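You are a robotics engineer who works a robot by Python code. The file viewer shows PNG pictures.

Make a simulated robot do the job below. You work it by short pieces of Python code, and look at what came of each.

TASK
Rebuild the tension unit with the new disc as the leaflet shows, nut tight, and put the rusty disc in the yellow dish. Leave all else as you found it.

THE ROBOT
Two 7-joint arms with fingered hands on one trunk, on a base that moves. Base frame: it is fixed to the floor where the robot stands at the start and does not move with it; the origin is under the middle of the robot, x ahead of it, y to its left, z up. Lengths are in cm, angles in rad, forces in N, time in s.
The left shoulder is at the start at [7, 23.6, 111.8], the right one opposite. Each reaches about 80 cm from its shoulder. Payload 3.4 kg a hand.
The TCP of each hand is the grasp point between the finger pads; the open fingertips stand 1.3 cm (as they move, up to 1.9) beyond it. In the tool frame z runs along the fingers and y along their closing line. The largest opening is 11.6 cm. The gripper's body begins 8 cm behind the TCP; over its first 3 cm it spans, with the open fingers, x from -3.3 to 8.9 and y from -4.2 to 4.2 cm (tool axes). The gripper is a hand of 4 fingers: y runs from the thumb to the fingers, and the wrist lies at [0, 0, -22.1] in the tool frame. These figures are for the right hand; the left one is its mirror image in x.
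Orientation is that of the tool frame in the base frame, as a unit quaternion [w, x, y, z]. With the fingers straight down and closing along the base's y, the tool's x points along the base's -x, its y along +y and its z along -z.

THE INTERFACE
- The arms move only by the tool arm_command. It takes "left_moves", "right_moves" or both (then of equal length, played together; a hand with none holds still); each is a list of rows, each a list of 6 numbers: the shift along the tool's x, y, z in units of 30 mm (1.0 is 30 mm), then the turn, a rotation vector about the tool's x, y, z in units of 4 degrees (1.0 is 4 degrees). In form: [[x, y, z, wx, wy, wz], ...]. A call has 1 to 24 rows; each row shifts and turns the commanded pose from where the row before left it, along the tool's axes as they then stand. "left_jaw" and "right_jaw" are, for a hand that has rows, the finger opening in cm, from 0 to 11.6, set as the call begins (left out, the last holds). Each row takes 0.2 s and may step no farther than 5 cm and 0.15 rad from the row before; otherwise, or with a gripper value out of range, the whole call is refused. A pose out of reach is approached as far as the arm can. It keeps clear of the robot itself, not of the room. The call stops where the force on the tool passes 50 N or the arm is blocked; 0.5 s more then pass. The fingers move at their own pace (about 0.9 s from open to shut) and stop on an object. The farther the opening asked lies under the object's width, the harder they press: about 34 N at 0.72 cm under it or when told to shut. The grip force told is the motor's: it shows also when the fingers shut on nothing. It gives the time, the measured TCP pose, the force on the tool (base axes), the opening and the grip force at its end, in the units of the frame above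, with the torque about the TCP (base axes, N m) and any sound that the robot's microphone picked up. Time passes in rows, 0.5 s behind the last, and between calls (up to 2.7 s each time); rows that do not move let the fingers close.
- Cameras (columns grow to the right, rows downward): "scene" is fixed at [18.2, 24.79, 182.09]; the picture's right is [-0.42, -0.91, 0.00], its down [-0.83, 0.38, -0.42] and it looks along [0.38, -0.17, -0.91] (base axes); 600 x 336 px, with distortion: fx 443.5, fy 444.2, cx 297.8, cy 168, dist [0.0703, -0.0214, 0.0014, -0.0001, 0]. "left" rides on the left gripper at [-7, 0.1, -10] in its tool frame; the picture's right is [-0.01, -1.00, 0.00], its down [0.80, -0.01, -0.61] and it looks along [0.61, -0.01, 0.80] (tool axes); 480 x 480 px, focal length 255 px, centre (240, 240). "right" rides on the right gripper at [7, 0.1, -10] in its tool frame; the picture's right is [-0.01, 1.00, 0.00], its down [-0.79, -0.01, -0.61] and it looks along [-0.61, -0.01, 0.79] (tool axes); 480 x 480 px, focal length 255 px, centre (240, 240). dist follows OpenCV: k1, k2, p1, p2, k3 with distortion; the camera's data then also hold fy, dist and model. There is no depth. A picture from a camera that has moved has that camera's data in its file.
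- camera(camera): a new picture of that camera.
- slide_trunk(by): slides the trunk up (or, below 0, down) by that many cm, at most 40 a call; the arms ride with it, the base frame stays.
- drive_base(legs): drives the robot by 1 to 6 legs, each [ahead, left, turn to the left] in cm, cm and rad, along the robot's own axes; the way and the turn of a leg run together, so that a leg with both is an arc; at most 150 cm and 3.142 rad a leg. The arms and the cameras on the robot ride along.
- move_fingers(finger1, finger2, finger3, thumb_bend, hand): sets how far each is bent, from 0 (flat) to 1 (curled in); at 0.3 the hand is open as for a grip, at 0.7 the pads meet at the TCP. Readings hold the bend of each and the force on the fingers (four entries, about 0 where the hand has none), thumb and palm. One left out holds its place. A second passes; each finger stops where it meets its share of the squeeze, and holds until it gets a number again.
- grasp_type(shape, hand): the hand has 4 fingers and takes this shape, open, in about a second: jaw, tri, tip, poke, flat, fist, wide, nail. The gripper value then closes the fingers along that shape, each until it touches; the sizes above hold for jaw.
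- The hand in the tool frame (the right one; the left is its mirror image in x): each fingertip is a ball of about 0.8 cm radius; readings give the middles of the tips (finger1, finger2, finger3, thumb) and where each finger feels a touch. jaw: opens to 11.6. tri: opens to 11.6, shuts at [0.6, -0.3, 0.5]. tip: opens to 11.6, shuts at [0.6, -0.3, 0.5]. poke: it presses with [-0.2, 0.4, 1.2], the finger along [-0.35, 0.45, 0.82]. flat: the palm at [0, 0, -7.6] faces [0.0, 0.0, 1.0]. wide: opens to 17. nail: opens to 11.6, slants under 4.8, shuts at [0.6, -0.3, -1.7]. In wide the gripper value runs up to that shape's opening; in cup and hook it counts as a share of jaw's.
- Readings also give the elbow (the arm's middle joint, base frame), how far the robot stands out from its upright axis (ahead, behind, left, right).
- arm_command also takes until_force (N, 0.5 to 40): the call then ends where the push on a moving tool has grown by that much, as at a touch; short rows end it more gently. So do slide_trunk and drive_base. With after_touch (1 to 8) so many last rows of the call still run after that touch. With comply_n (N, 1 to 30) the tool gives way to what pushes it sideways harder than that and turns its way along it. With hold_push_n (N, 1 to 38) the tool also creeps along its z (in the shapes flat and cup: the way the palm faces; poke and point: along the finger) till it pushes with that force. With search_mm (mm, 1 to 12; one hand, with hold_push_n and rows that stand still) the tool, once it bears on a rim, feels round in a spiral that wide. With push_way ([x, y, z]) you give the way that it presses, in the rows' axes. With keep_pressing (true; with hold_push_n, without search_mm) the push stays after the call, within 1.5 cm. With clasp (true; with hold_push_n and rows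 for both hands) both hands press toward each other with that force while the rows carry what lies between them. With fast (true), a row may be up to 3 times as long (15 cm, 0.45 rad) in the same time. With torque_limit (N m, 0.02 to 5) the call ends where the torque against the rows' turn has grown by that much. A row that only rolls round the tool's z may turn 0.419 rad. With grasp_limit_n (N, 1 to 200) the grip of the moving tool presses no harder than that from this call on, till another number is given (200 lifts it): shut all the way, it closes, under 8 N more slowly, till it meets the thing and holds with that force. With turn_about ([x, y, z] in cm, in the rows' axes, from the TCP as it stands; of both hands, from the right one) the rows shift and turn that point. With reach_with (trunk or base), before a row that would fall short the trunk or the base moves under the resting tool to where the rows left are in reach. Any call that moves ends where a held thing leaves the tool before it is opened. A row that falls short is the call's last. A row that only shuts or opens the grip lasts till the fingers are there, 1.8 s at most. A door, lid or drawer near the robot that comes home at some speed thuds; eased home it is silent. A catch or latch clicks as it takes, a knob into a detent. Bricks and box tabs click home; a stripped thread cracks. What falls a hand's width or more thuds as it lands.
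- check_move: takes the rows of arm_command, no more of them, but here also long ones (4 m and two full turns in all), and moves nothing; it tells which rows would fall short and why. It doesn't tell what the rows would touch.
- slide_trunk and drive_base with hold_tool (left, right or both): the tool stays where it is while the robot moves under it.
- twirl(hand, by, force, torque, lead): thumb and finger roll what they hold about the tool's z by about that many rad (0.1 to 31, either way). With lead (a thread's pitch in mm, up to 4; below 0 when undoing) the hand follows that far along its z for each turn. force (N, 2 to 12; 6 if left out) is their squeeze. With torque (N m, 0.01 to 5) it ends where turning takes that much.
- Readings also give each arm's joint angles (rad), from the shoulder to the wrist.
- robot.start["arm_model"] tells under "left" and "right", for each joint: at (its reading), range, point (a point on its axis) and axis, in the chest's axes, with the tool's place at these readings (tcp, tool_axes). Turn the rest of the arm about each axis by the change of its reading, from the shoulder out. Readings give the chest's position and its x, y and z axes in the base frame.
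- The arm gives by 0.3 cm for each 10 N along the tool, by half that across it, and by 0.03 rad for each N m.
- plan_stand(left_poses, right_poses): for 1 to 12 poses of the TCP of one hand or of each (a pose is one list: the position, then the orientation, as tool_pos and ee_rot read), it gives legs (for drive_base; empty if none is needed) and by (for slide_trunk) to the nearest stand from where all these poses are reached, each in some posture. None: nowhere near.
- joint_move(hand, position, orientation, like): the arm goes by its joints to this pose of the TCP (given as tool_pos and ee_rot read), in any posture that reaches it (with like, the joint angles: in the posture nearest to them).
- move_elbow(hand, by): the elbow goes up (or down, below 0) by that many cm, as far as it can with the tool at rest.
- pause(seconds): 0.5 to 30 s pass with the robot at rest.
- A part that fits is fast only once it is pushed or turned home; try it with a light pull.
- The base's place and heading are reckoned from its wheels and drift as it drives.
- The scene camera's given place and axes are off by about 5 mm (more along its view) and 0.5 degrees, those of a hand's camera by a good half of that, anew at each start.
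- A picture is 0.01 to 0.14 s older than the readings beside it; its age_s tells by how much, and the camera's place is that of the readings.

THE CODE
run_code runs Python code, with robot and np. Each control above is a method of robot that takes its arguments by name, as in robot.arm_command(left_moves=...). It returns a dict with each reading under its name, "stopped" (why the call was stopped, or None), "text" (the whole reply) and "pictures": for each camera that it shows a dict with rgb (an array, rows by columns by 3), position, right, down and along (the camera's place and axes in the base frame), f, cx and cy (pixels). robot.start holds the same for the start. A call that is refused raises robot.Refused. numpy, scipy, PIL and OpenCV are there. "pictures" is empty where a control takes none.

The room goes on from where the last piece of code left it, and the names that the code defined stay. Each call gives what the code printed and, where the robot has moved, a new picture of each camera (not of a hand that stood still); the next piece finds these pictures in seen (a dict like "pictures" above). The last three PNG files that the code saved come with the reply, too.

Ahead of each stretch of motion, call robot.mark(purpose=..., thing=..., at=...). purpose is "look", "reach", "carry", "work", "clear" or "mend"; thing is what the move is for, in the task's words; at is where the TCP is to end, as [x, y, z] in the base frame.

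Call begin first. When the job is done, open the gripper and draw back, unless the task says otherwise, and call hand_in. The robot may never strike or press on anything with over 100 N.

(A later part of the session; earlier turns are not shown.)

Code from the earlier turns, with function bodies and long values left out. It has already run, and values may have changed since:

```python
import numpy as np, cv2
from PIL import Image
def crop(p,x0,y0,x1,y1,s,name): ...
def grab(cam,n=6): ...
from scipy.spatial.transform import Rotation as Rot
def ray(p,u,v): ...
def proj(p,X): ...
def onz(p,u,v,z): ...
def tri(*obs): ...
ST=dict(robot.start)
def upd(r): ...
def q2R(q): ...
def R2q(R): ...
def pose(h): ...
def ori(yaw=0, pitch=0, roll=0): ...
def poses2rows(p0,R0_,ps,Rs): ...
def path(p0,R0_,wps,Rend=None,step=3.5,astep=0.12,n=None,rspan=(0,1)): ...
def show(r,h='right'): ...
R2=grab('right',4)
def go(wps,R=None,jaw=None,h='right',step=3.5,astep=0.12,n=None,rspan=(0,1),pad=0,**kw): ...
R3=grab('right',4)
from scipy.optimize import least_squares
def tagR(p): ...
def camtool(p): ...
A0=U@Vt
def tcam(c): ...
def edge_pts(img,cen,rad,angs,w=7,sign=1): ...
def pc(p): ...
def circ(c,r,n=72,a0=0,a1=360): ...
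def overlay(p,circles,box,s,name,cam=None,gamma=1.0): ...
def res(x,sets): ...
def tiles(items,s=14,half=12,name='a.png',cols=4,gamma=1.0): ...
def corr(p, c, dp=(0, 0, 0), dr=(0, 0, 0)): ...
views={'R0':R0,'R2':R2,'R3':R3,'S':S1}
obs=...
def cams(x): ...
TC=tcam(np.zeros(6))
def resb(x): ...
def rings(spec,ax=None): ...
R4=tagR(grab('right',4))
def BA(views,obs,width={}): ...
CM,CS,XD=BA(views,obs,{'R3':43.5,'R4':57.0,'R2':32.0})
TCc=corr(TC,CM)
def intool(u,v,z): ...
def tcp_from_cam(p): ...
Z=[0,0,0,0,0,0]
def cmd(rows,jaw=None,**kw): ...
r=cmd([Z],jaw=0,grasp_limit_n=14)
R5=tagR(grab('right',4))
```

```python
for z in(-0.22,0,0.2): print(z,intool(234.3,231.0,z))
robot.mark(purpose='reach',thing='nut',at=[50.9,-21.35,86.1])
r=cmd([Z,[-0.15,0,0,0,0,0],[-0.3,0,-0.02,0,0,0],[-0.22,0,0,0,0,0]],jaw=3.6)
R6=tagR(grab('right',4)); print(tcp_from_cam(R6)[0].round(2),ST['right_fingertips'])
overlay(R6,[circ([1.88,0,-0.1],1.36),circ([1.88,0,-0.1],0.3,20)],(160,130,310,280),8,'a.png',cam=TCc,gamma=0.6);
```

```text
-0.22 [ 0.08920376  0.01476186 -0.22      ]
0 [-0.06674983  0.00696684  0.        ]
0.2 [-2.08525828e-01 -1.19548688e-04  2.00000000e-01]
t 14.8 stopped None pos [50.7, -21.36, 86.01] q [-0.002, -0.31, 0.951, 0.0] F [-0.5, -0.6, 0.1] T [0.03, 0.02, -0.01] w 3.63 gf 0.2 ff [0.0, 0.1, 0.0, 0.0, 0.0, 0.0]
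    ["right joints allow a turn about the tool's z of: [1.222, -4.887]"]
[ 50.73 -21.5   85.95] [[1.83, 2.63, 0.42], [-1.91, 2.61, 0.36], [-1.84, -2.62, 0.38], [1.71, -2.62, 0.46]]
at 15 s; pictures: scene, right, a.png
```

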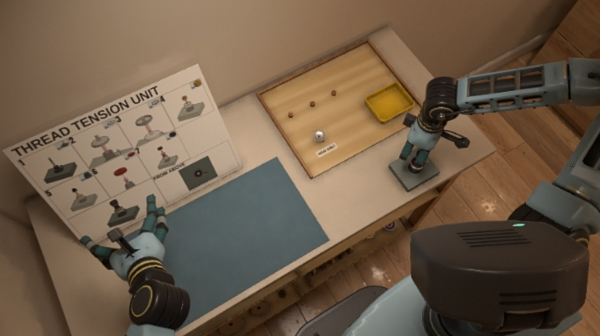

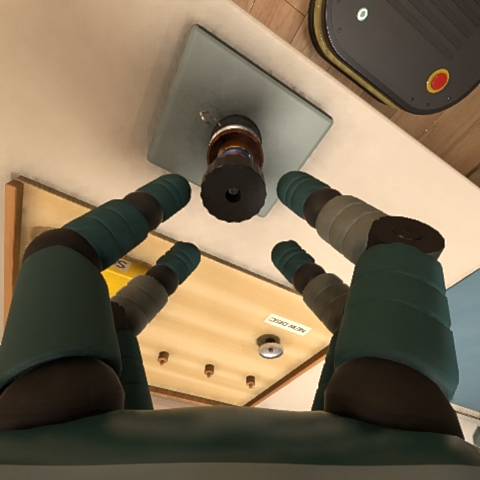

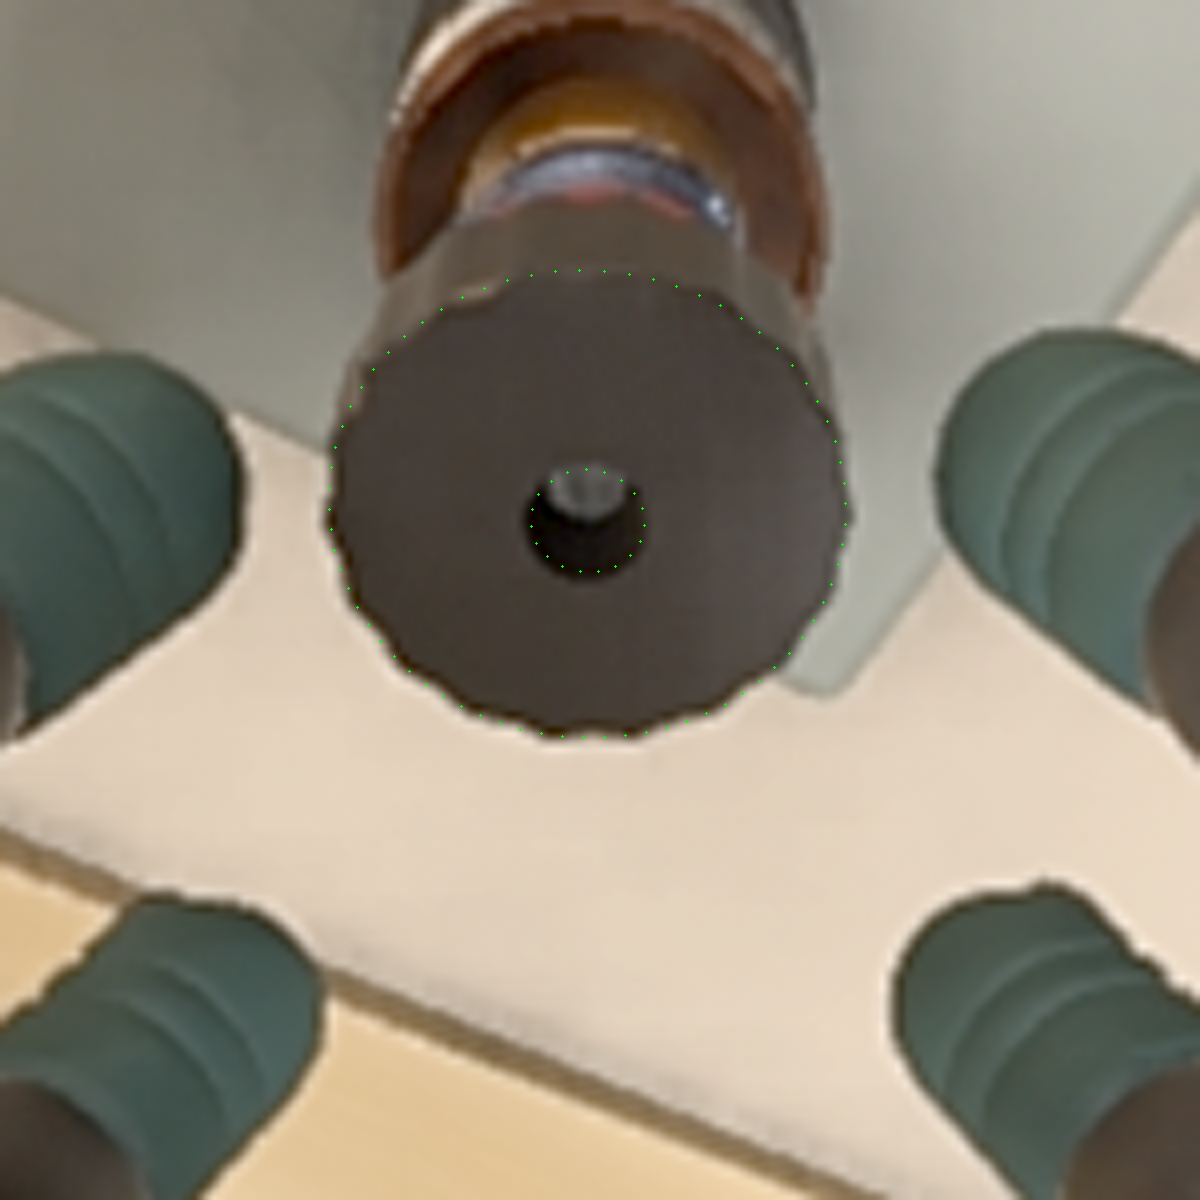

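```python
r=cmd([Z],jaw=1.8,grasp_limit_n=24); print(ST['right_fingertips'],ST.get('right_touch'))
R7=tagR(grab('right',2))
robot.mark(purpose='work',thing='nut',at=[50.0,-20.9,86.0])
r=cmd([[0,0,0,0,0,-a] for a in(0.8,1.5,2,2,1.5,0.8)],turn_about=[1.86,0,0],torque_limit=0.6)
print(ST['right_fingertips'],ST.get('right_touch'))
R8=tagR(grab('right',2)); print(tcp_from_cam(R8)[0].round(2))
pl=np.array([XD[k] for k in('nl','nr','fr','fl')]); PL=np.vstack([np.linspace(pl[i],pl[(i+1)%4],20) for i in range(4)])
a=overlay(R7,[PL],(130,10,350,250),4,None,cam=corr(R7,CM),gamma=0.6)
b=overlay(R8,[PL],(130,10,350,250),4,None,cam=corr(R8,CM),gamma=0.6)
Image.fromarray(np.hstack([a,b])).save('a.png')
```

```text
t 16.5 stopped None pos [50.74, -21.37, 85.99] q [0.0, -0.311, 0.95, 0.001] F [0.9, -1.3, -0.4] T [0.1, 0.03, 0.07] w 2.14 gf 17.5 ff [18.4, 0.0, 0.0, 0.0, 19.6, 0.0]
    ["right joints allow a turn about the tool's z of: [1.222, -4.887]"]
[[1.9, 1.93, 0.4], [-1.8, 0.52, 0.0], [-1.95, -0.43, 0.02], [1.9, -1.73, 0.4]] [[1.81, 1.34, 0.32], None, None, [1.91, -1.44, 0.43]]
t 18.4 stopped None pos [49.88, -20.71, 85.97] q [0.0, -0.579, 0.815, 0.001] F [2.8, -0.3, 2.5] T [-0.01, 0.0, 0.0] w 2.1 gf 14.2 ff [14.3, 0.0, 0.0, 0.0, 16.3, 0.0]
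    ["right joints allow a turn about the tool's z of: [1.745, -4.363]"]
[[1.9, 1.93, 0.4], [-1.85, 0.62, 0.06], [-1.91, -0.63, 0.06], [1.82, -1.94, 0.43]] [[1.8, 1.43, 0.38], None, None, [1.76, -1.42, 0.39]]
[ 49.93 -20.74  86.17]
at 18 s; pictures: scene, right, a.png
```

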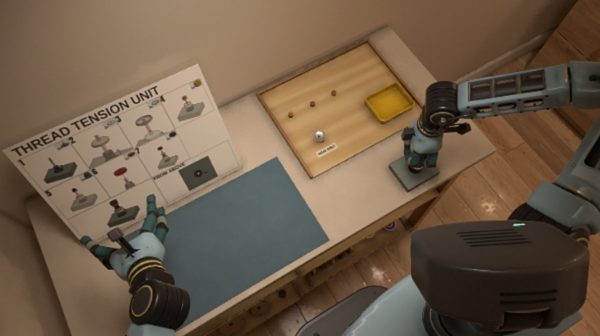

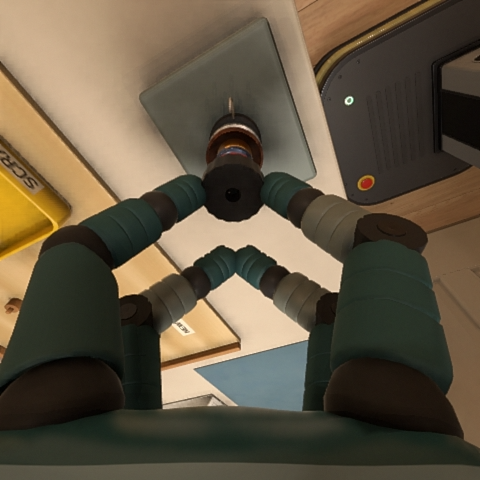

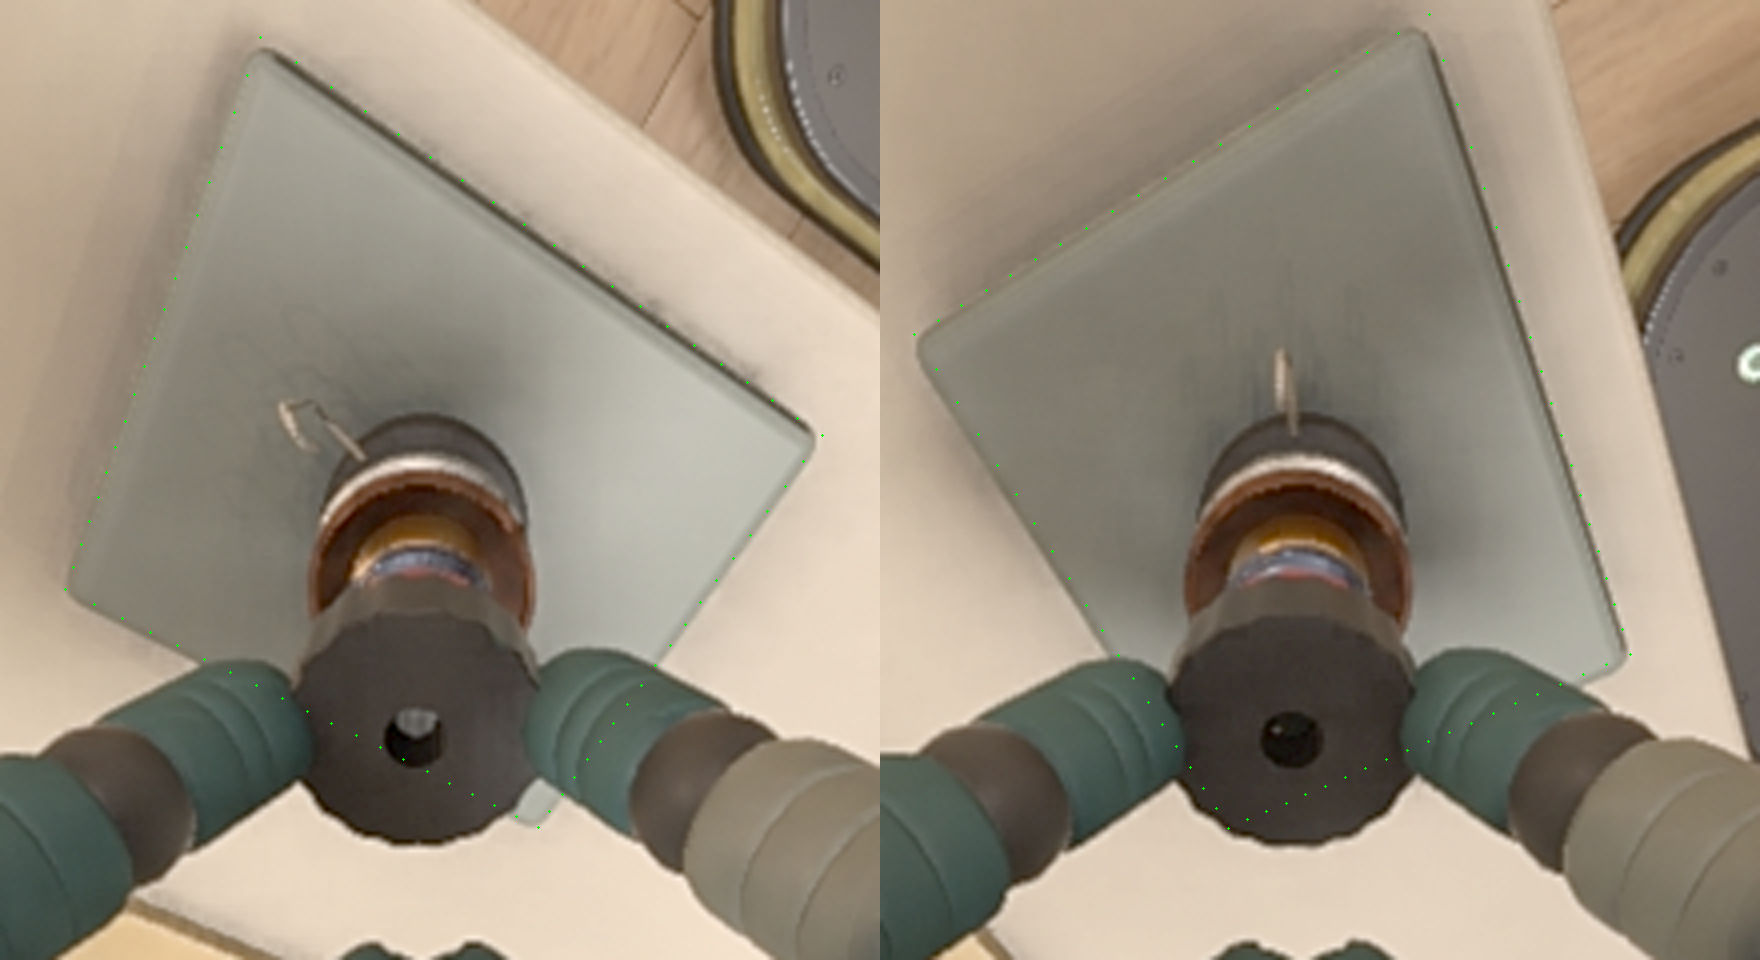

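```python
def prof(total,mx,ramp=2):
    n=1
    while True:
        w=np.minimum(np.minimum(np.arange(1,n+1),np.arange(n,0,-1))/(ramp+1),1.0); a=w/w.sum()*total
        if np.abs(a).max()<=mx: return a
        n+=1
def turn(rad,lead=0.0,jaw=None,mx=0.3,dz=0.0,pre=0,px=1.86,dxy=(0,0),**kw):
    # rad>0: clockwise seen from above (tightening); lead in cm a turn; dz along the tool's z
    a=prof(rad,mx)
    rows=[Z]*pre+[[0,0,(lead*t/(2*np.pi)+dz*t/rad)/3,0,0,np.degrees(t)/4] for t in a]
    return cmd(rows,jaw=jaw,turn_about=[px,0,0],**kw)
try:
    r=turn(-4.1,lead=0.15)
except robot.Refused as e:
    print('refused',e)
print(ST['right_fingertips'],ST.get('right_touch'))
```

```text
refused row 2 steps farther than a row can; nothing moved
[[1.9, 1.93, 0.4], [-1.85, 0.62, 0.06], [-1.91, -0.63, 0.06], [1.82, -1.94, 0.43]] [[1.8, 1.43, 0.38], None, None, [1.76, -1.42, 0.39]]
at 18 s; pictures: scene
```

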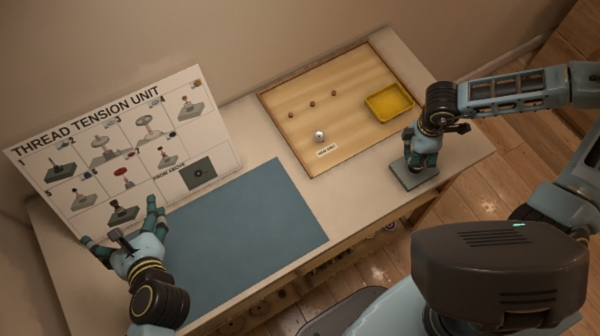

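```python
def turn(rad,lead=0.0,jaw=None,mx=0.3,dz=0.0,pre=0,px=1.86,**kw):
    a=prof(rad,mx); tot=lead*rad/(2*np.pi)+dz
    small=np.abs(a)<0.148
    rows=[Z]*pre+[[0,0,(tot/small.sum()/3 if s else 0),0,0,np.degrees(t)/4] for t,s in zip(a,small)]
    return cmd(rows,jaw=jaw,turn_about=[px,0,0],**kw)
try:
    r=turn(-4.1,lead=0.15)
    print(ST['right_fingertips'],ST.get('right_touch'))
    R9=tagR(grab('right',2)); print(tcp_from_cam(R9)[0].round(2))
    overlay(R9,[PL],(130,10,350,250),4,'a.png',cam=corr(R9,CM),gamma=0.6)
except robot.Refused as e:
    print('refused',e)
```

```text
refused row 2 steps farther than a row can; nothing moved
at 18 s; pictures: scene
```

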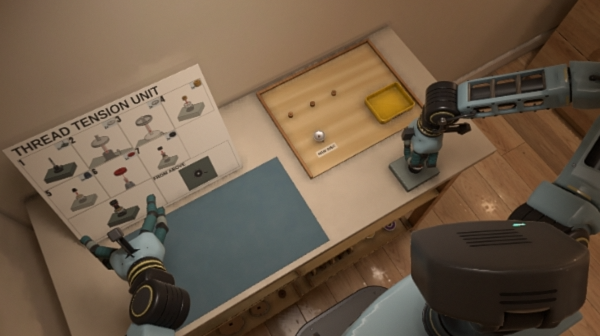

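```python
def turn(rad,lead=0.0,jaw=None,mx=0.22,dz=0.0,pre=0,px=1.86,py=0.0,**kw):
    a=prof(rad,mx); tot=lead*rad/(2*np.pi)+dz
    rows=[Z]*pre+[[0,0,tot*t/rad/3,0,0,np.degrees(t)/4] for t in a]
    if mx>0.149: kw['fast']=True
    return cmd(rows,jaw=jaw,turn_about=[px,py,0],**kw)
r=turn(-4.1,lead=0.15)
print(ST['right_fingertips'],ST.get('right_touch'))
R9=tagR(grab('right',2)); print(tcp_from_cam(R9)[0].round(2))
overlay(R9,[PL],(130,10,350,250),4,'a.png',cam=corr(R9,CM),gamma=0.6);
```

```text
t 23.1 stopped None pos [50.34, -24.02, 86.23] q [0.0, 0.458, 0.889, -0.002] F [-1.3, 2.2, -0.2] T [-0.01, -0.02, -0.03] w 2.02 gf 11.1 ff [12.2, 0.1, 0.1, 0.1, 12.0, 0.1]
    ["right joints allow a turn about the tool's z of: [6.109, 0.0]"]
[[1.9, 1.93, 0.4], [-1.85, 0.62, 0.06], [-1.91, -0.63, 0.06], [1.92, -1.86, 0.4]] [[1.91, 1.37, 0.49], None, None, [1.88, -1.26, 0.4]]
[ 50.29 -24.15  86.21]
at 23 s; pictures: scene, right, a.png
```

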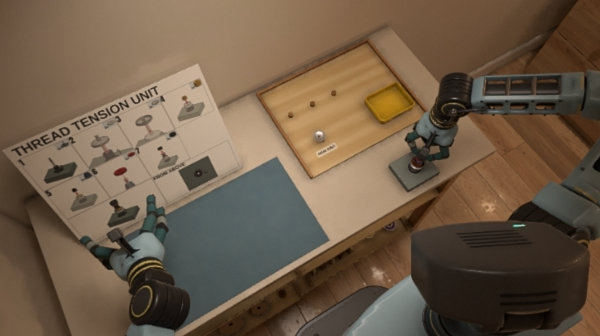

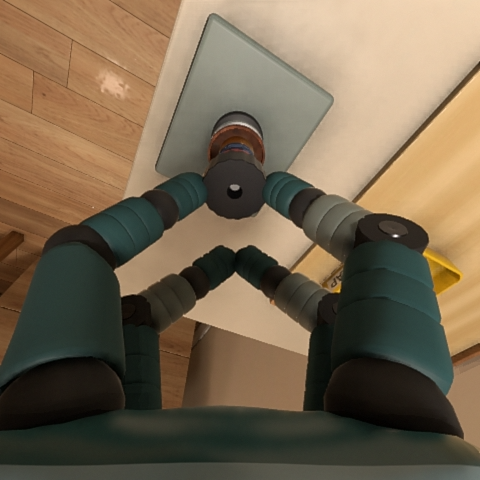

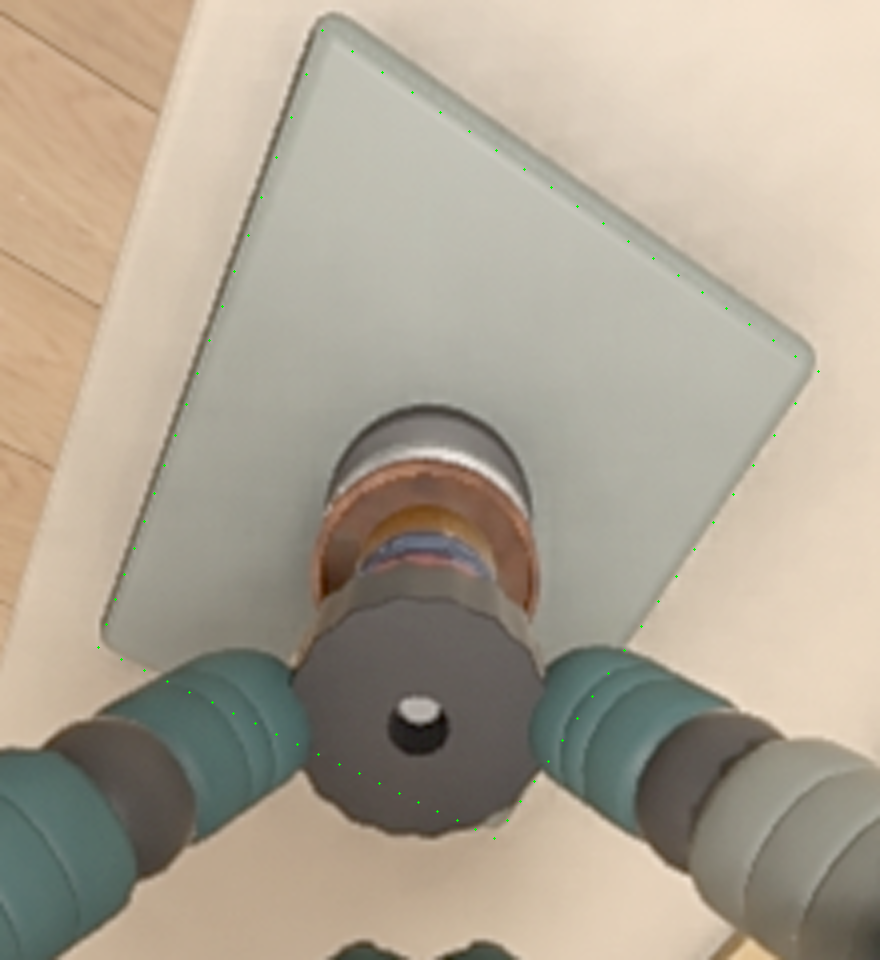

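```python
R9b=tagR(grab('right',8))
tiles([(R6,233,195,'R6'),(R7,233,194,'R7'),(R8,233,194,'R8'),(R9b,234,191,'R9')],s=18,half=10,gamma=0.55)
tiles([(R6,233,175,'R6'),(R7,233,175,'R7'),(R8,233,175,'R8'),(R9b,234,172,'R9')],s=6,half=58,gamma=0.55,name='b.png',cols=2)
for P_,uv in((R6,(232.9,194.8)),(R7,(232.9,194.2)),(R8,(232.5,194.5)),(R9b,(234.2,190.7))):
    print(onz(corr(P_,CM),*uv,86.2).round(2),tcp_from_cam(P_)[0].round(2),P_['tp'])
```

```text
[ 49.15 -22.65  86.2 ] [ 50.73 -21.5   85.95] [ 50.7  -21.36  86.01]
[ 49.3  -22.65  86.2 ] [ 50.84 -21.52  86.08] [ 50.74 -21.37  85.99]
[ 49.33 -22.5   86.2 ] [ 49.93 -20.74  86.17] [ 49.88 -20.71  85.97]
[ 49.17 -22.48  86.2 ] [ 50.29 -24.15  86.21] [ 50.34 -24.02  86.23]
at 23 s; pictures: a.png, b.png
```

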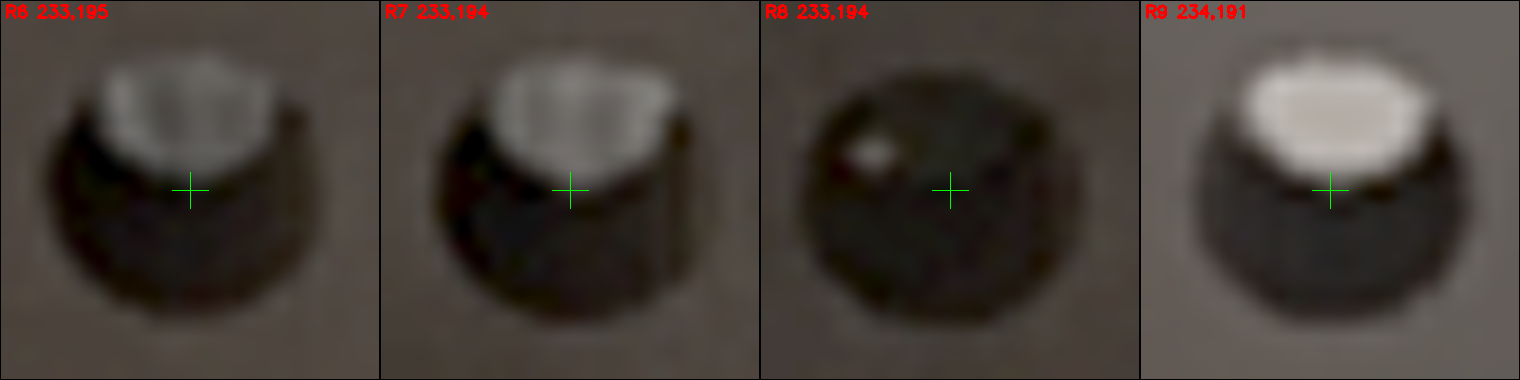

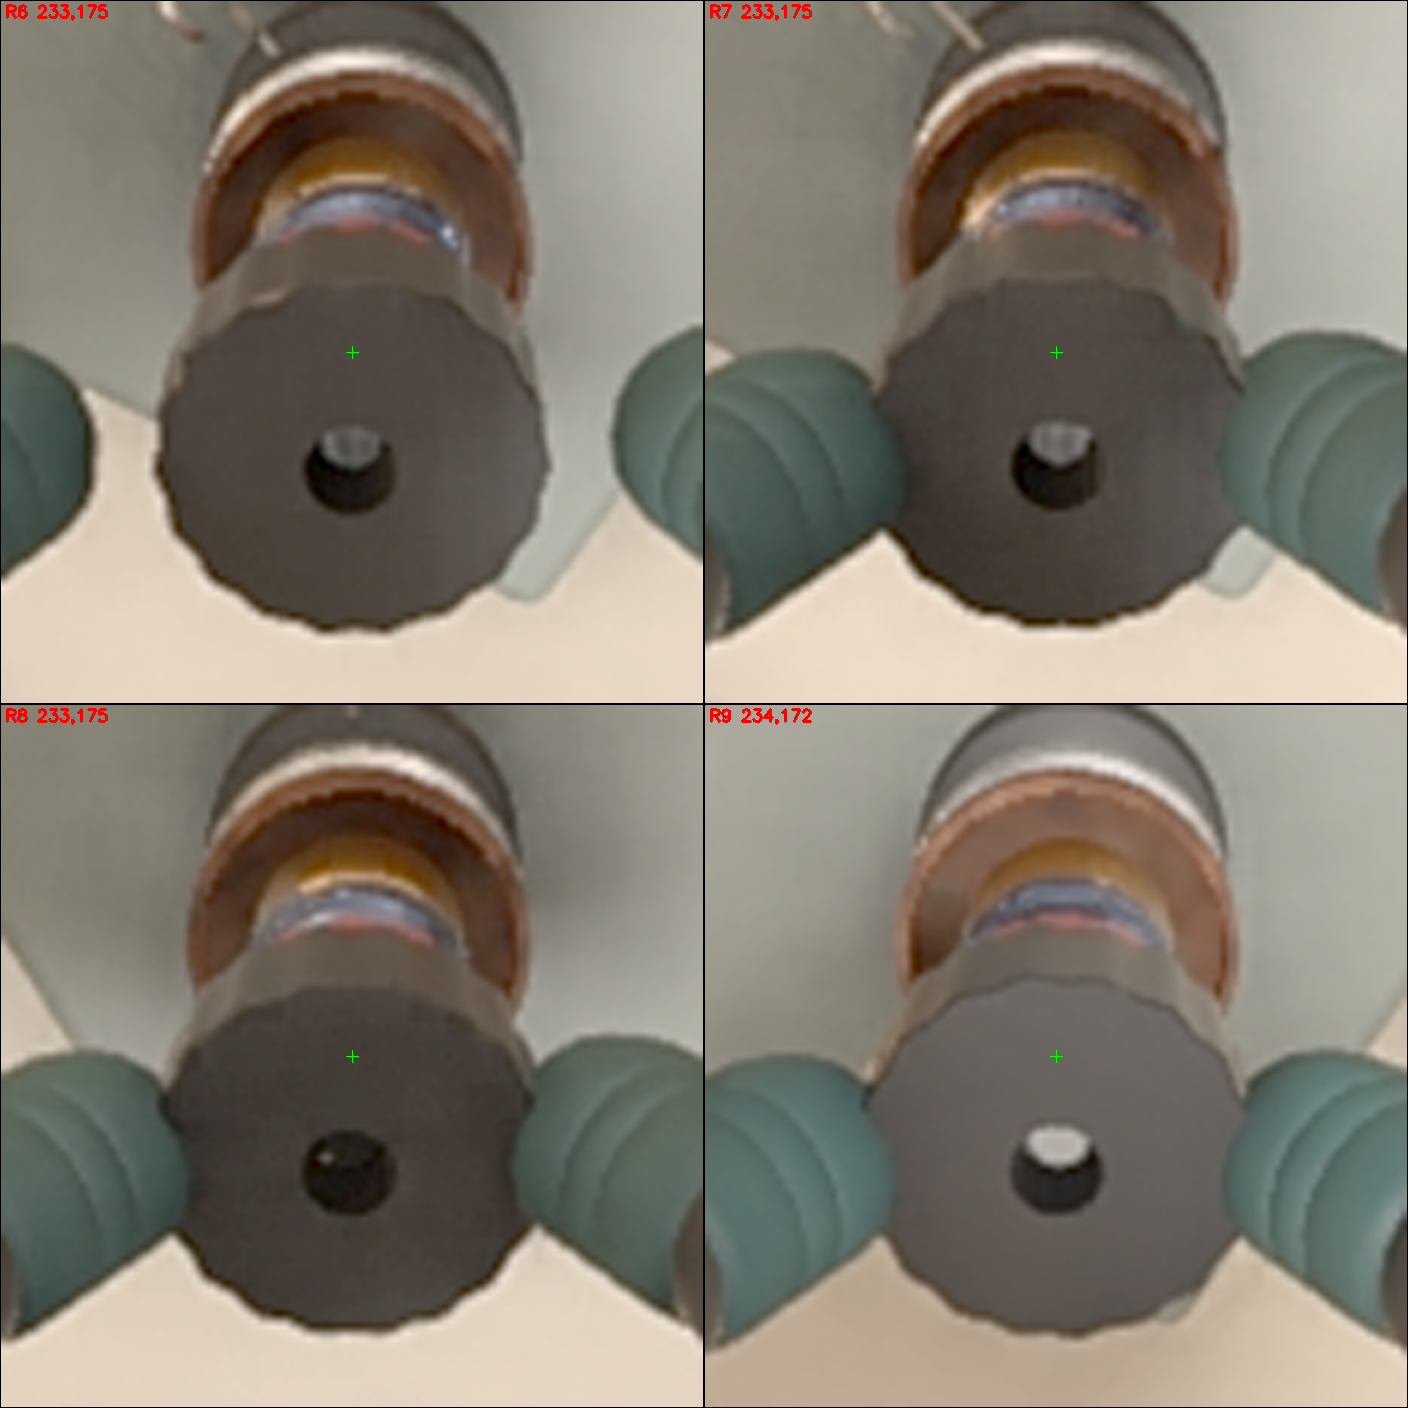

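```python
robot.mark(purpose='work',thing='nut',at=[50.3,-24.1,86.3])
r=turn(5.75,jaw=3.5,mx=0.4,pre=1)
Ra=tagR(grab('right',3)); print(tcp_from_cam(Ra)[0].round(2))
overlay(Ra,[circ([1.88,0,-0.1],1.36),circ([1.88,0,-0.1],0.3,20)],(160,110,310,260),7,'a.png',cam=TCc,gamma=0.6);
```

```text
t 28.0 stopped None pos [50.95, -23.37, 86.17] q [-0.001, 0.207, 0.978, 0.0] F [0.3, 0.6, 0.0] T [0.0, 0.03, -0.02] w 3.53 gf 0.0 ff [0.0, 0.0, 0.0, 0.1, 0.1, 0.0]
    ["right joints allow a turn about the tool's z of: [0.349, -5.76]"]
[ 50.95 -23.48  86.21]
at 28 s; pictures: scene, right, a.png
```

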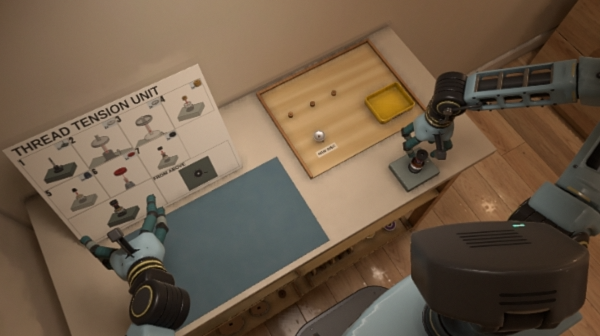

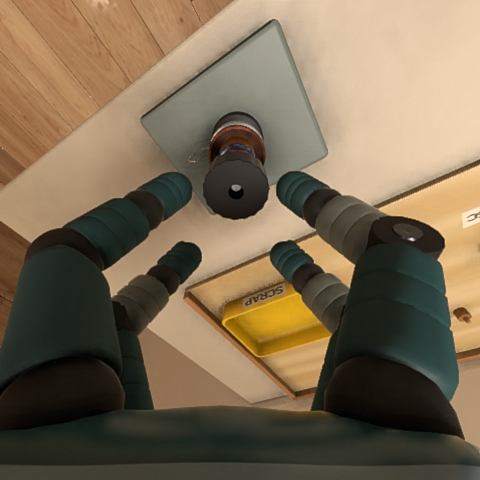

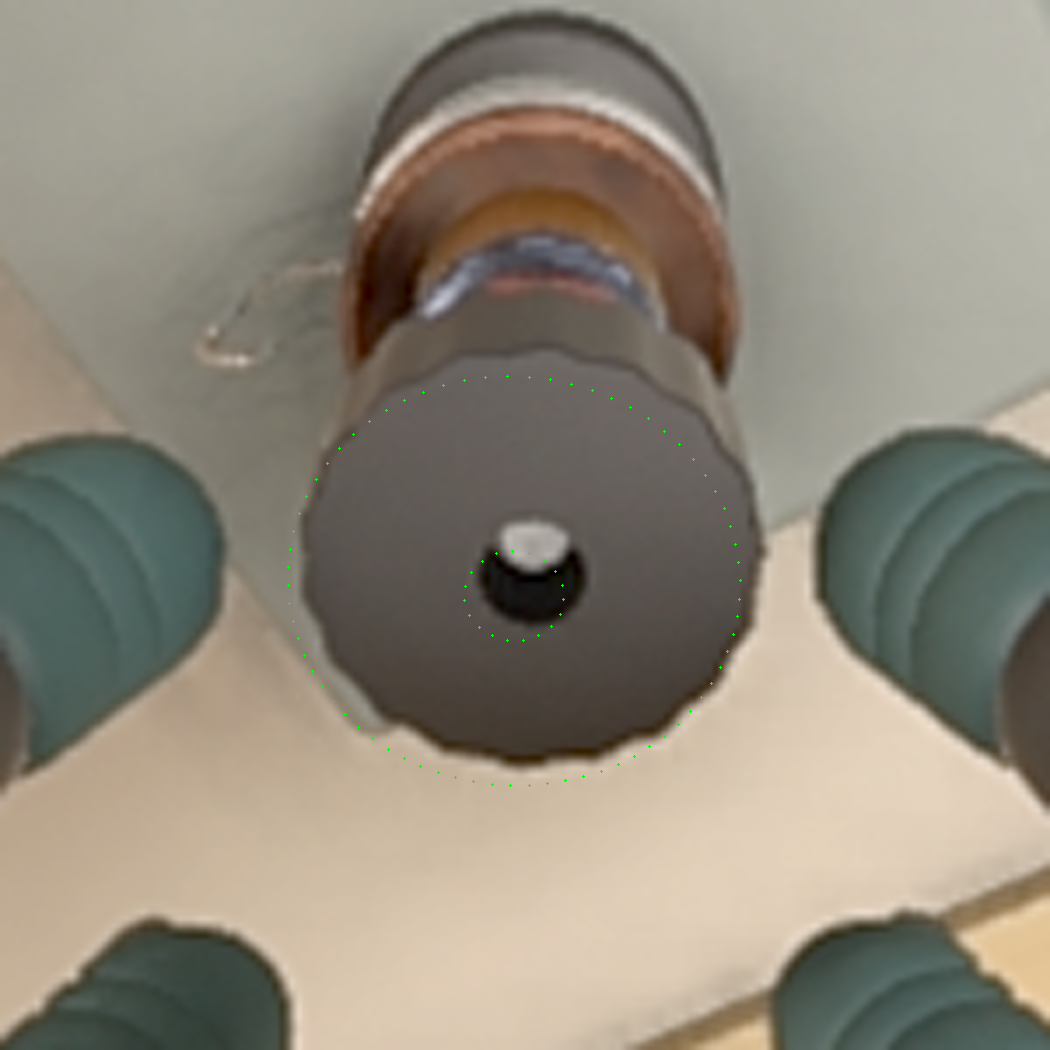

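```python
def turn(rad,lead=0.0,jaw=None,mx=0.3,dz=0.0,pre=0,post=0,px=1.88,py=0.0,**kw):
    a=prof(rad,mx); tot=lead*rad/(2*np.pi)+dz
    rows=[Z]*pre+[[0,0,tot*t/rad/3,0,0,np.degrees(t)/4] for t in a]+[Z]*post
    if mx>0.149: kw['fast']=True
    r=cmd(rows,jaw=jaw,turn_about=[px,py,0],**kw)
    if post: print('   mean F',r.get('right_mean force'))
    return r
r=turn(-5.6,lead=0.1,dz=-0.1,jaw=1.4,grasp_limit_n=14,pre=1,post=2,px=1.9,py=0.05)
print(ST['right_fingertips'],ST.get('right_touch'))
Rb=tagR(grab('right',6)); print(tcp_from_cam(Rb)[0].round(2))
tiles([(R9b,234,172,'R9'),(Rb,234,172,'Rb')],s=7,half=58,gamma=0.55,name='b.png',cols=2)
```

```text
t 33.4 stopped None pos [50.11, -24.1, 86.29] q [0.003, 0.525, 0.851, -0.002] F [-1.4, -1.2, -2.0] T [-0.06, -0.03, -0.04] w 1.81 gf 13.6 ff [13.1, 0.0, 0.0, 0.1, 14.5, 0.0]
    ["right joints allow a turn about the tool's z of: [5.76, -0.175]"]
   mean F [-0.87, -0.68, -1.9]
[[1.89, 1.96, 0.5], [-1.92, 0.6, 0.01], [-1.98, -0.5, 0.06], [1.92, -1.8, 0.39]] [[1.82, 1.5, 0.42], None, None, [1.93, -1.29, 0.4]]
[ 49.96 -24.24  86.25]
at 33 s; pictures: scene, right, b.png
```

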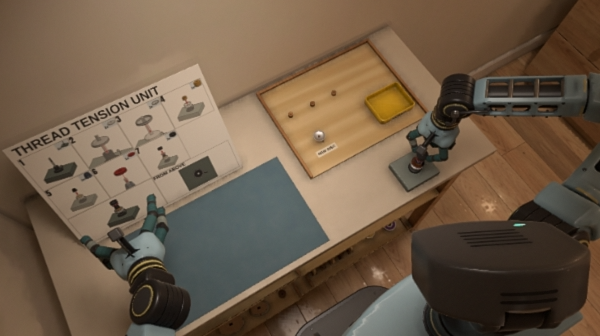

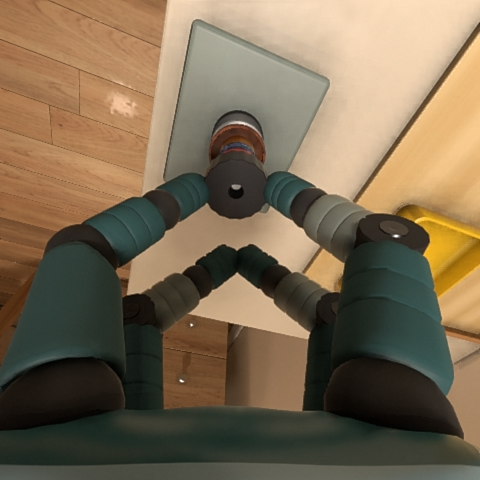

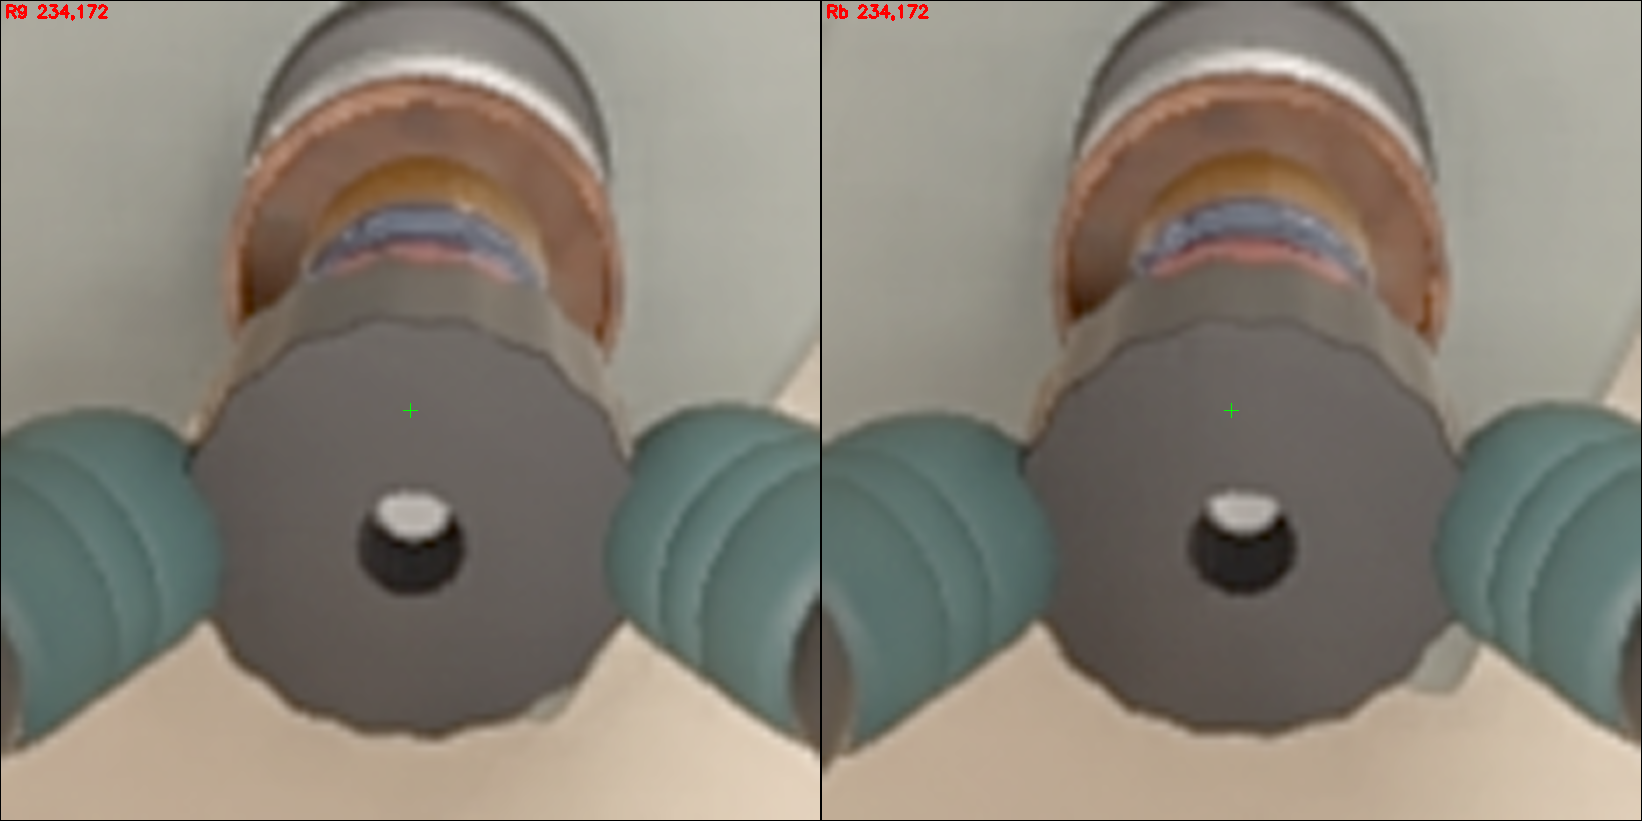

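```python
TOT=10.3; hist=[Rb]
def unstroke():
    global TOT
    turn(5.6,jaw=3.4,mx=0.4,pre=1,dz=0.1,px=1.9,py=0.05)
    r=turn(-5.6,lead=0.1,dz=-0.13,jaw=1.4,grasp_limit_n=14,pre=1,post=2,px=1.9,py=0.05); TOT+=5.6
    p=tagR(grab('right',3)); hist.append(p); print('turns',round(TOT/2/np.pi,2),tcp_from_cam(p)[0].round(2),ST.get('right_touch'))
    return r
for i in range(2):
    r=unstroke()
    if r['stopped'] or r['right_mean force'][2]>-1.2: break
tiles([(p,234,172,str(i)) for i,p in enumerate(hist)],s=5,half=56,gamma=0.55,name='b.png',cols=3)
```

```text
t 38.0 stopped None pos [50.8, -23.14, 86.2] q [0.0, 0.205, 0.979, 0.002] F [0.1, 0.6, 0.1] T [-0.02, -0.02, 0.01] w 3.48 gf 0.0 ff [0.0, 0.0, 0.0, 0.0, 0.0, 0.1]
    ["right joints allow a turn about the tool's z of: [0.349, -5.76]"]
t 43.7 stopped None pos [49.93, -24.16, 86.42] q [0.0, 0.521, 0.854, 0.001] F [-0.1, 3.5, -2.5] T [-0.02, -0.01, -0.04] w 1.77 gf 14.4 ff [14.0, 0.1, 0.0, 0.0, 13.1, 0.1]
    ["right joints allow a turn about the tool's z of: [5.76, -0.175]"]
   mean F [-0.62, 3.1, -1.99]
turns 2.53 [ 50.13 -24.11  86.45] [[1.83, 1.57, 0.47], None, None, [1.92, -1.27, 0.41]]
t 48.4 stopped None pos [50.89, -23.36, 86.4] q [0.0, 0.207, 0.978, 0.0] F [-0.9, -0.3, -0.7] T [-0.01, 0.0, 0.01] w 3.38 gf 0.0 ff [0.0, 0.1, 0.0, 0.0, 0.1, 0.0]
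    ["right joints allow a turn about the tool's z of: [0.349, -5.76]"]
t 53.6 stopped None pos [49.99, -24.19, 86.44] q [0.0, 0.523, 0.853, -0.002] F [2.9, 1.8, -1.5] T [0.03, -0.06, -0.08] w 1.9 gf 14.0 ff [15.4, 0.0, 0.1, 0.0, 12.8, 0.0]
    ["right joints allow a turn about the tool's z of: [5.76, -0.175]"]
   mean F [1.93, 2.0, -0.98]
turns 3.42 [ 50.14 -24.26  86.51] [[1.79, 1.5, 0.5], None, None, [1.87, -1.3, 0.4]]
at 54 s; pictures: scene, b.png
```

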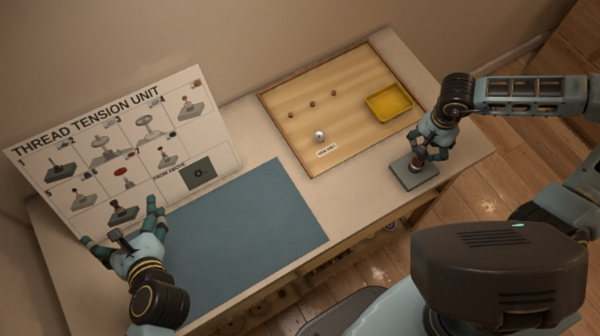

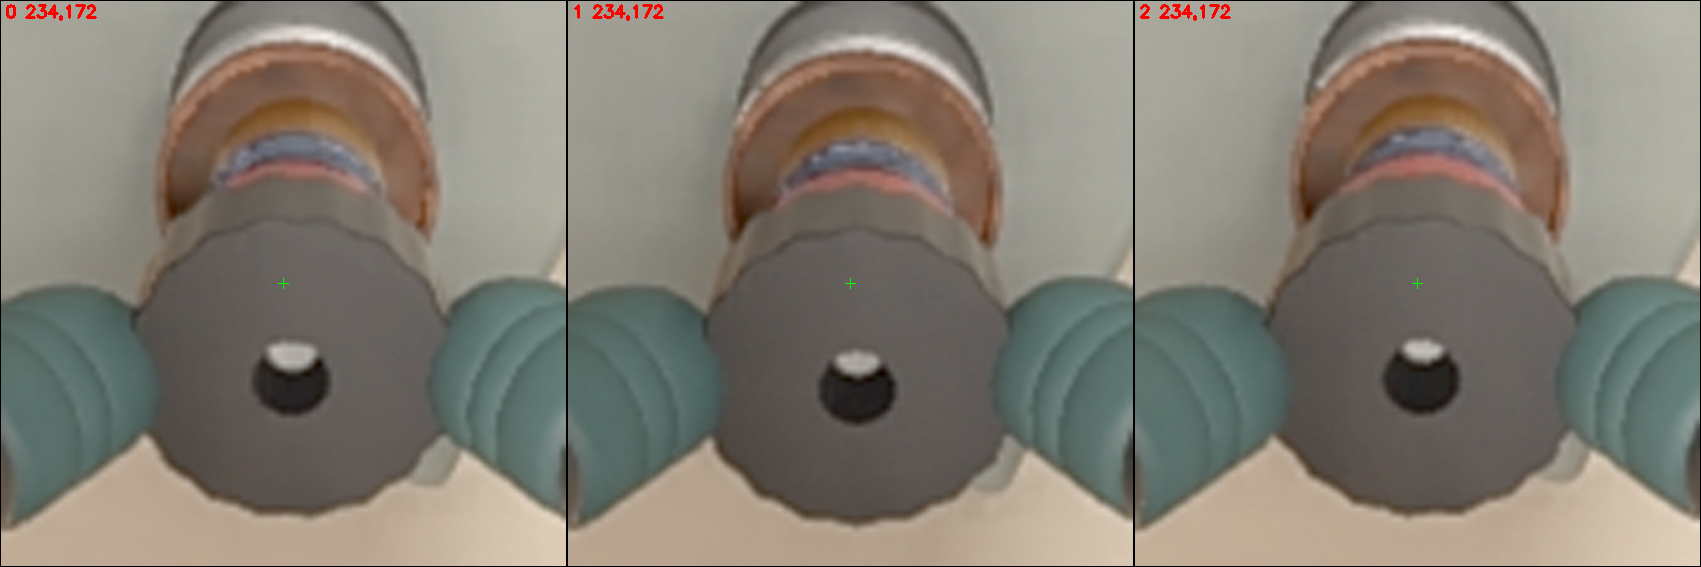

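```python
r=cmd([[0,0,-0.033,0,0,0]]*2+[Z]*3); print(r.get('right_mean force'))
p=tagR(grab('right',3)); print(tcp_from_cam(p)[0].round(2),ST.get('right_touch'))
tiles([(hist[-1],234,172,'a'),(p,234,172,'b')],s=6,half=56,gamma=0.55,name='b.png',cols=2)
```

```text
t 54.7 stopped None pos [49.99, -24.19, 86.47] q [0.001, 0.523, 0.853, -0.002] F [1.0, 1.7, -2.6] T [-0.08, -0.05, -0.05] w 1.9 gf 13.8 ff [14.9, 0.0, 0.0, 0.1, 12.9, 0.0]
    ["right joints allow a turn about the tool's z of: [5.76, -0.175]"]
[1.32, 2.01, -2.82]
[ 50.14 -24.27  86.54] [[1.85, 1.52, 0.57], None, None, [1.95, -1.3, 0.35]]
at 55 s; pictures: scene, b.png
```

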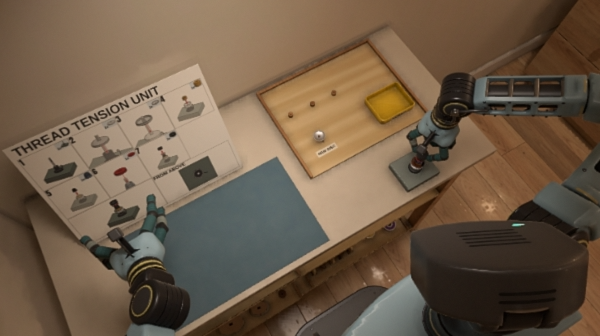

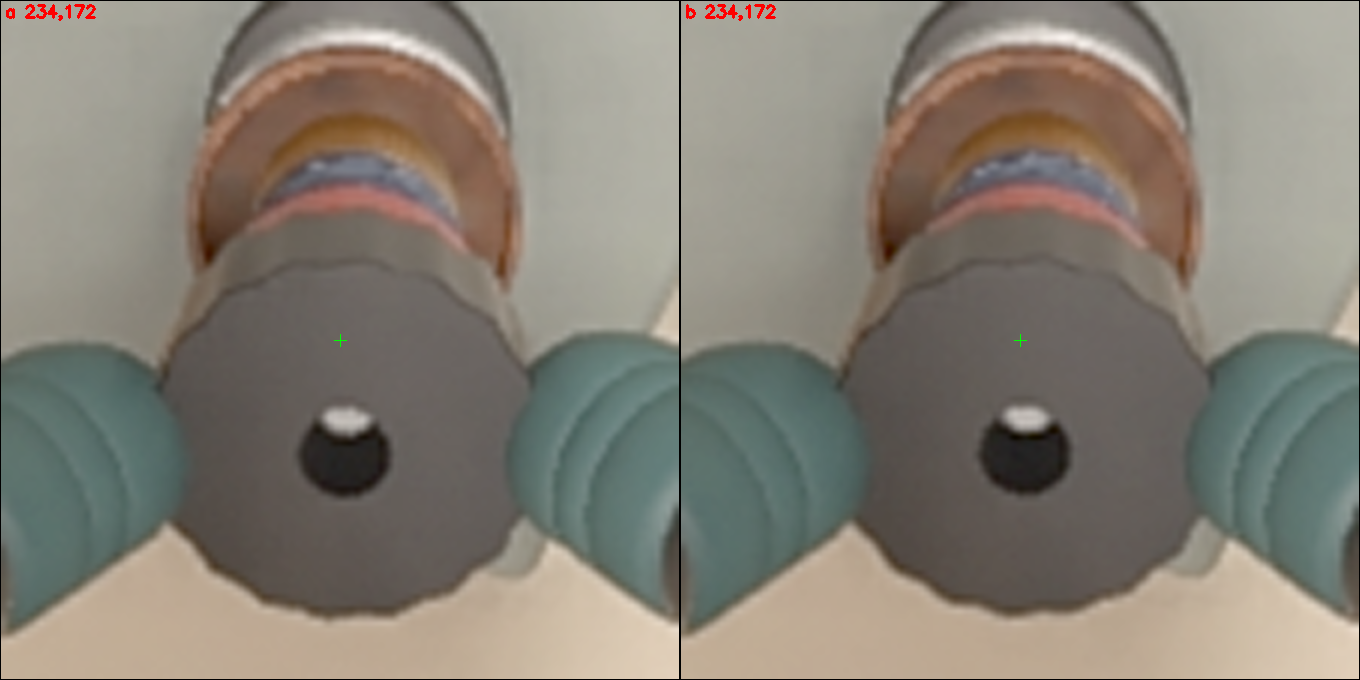

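```python
def unstroke(back=0.3,pull=0.3):
    global TOT
    turn(5.6,jaw=3.4,mx=0.4,pre=1,dz=back,px=1.9,py=0.05)
    r=turn(-5.6,lead=0.1,dz=-pull,jaw=1.4,grasp_limit_n=14,pre=1,post=2,px=1.9,py=0.05); TOT+=5.6
    p=tagR(grab('right',3)); hist.append(p); print('turns',round(TOT/2/np.pi,2),tcp_from_cam(p)[0].round(2),ST.get('right_touch'))
    return r
for i in range(2):
    r=unstroke(back=0.33 if i==0 else 0.3)
    if r['stopped'] or r['right_mean force'][2]>-1.5: break
tiles([(p,234,172,str(i)) for i,p in enumerate(hist[-3:])],s=5,half=56,gamma=0.55,name='b.png',cols=3)
```

```text
t 59.4 stopped None pos [51.08, -23.39, 86.48] q [-0.001, 0.207, 0.978, 0.0] F [-0.3, 0.8, -0.3] T [-0.01, 0.0, -0.02] w 3.44 gf 0.0 ff [0.0, 0.0, 0.0, 0.1, 0.0, 0.0]
    ["right joints allow a turn about the tool's z of: [0.349, -5.76]"]
t 64.6 stopped None pos [50.18, -24.15, 86.76] q [-0.001, 0.523, 0.853, -0.001] F [-0.5, -0.7, 0.7] T [0.02, -0.02, 0.02] w 1.94 gf 14.3 ff [14.4, 0.0, 0.0, 0.1, 14.4, 0.0]
    ["right joints allow a turn about the tool's z of: [5.76, -0.175]"]
   mean F [0.06, 0.24, -0.24]
turns 4.31 [ 50.11 -24.33  86.82] [[1.81, 1.52, 0.5], None, None, [1.9, -1.28, 0.51]]
at 65 s; pictures: scene, right, b.png
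```

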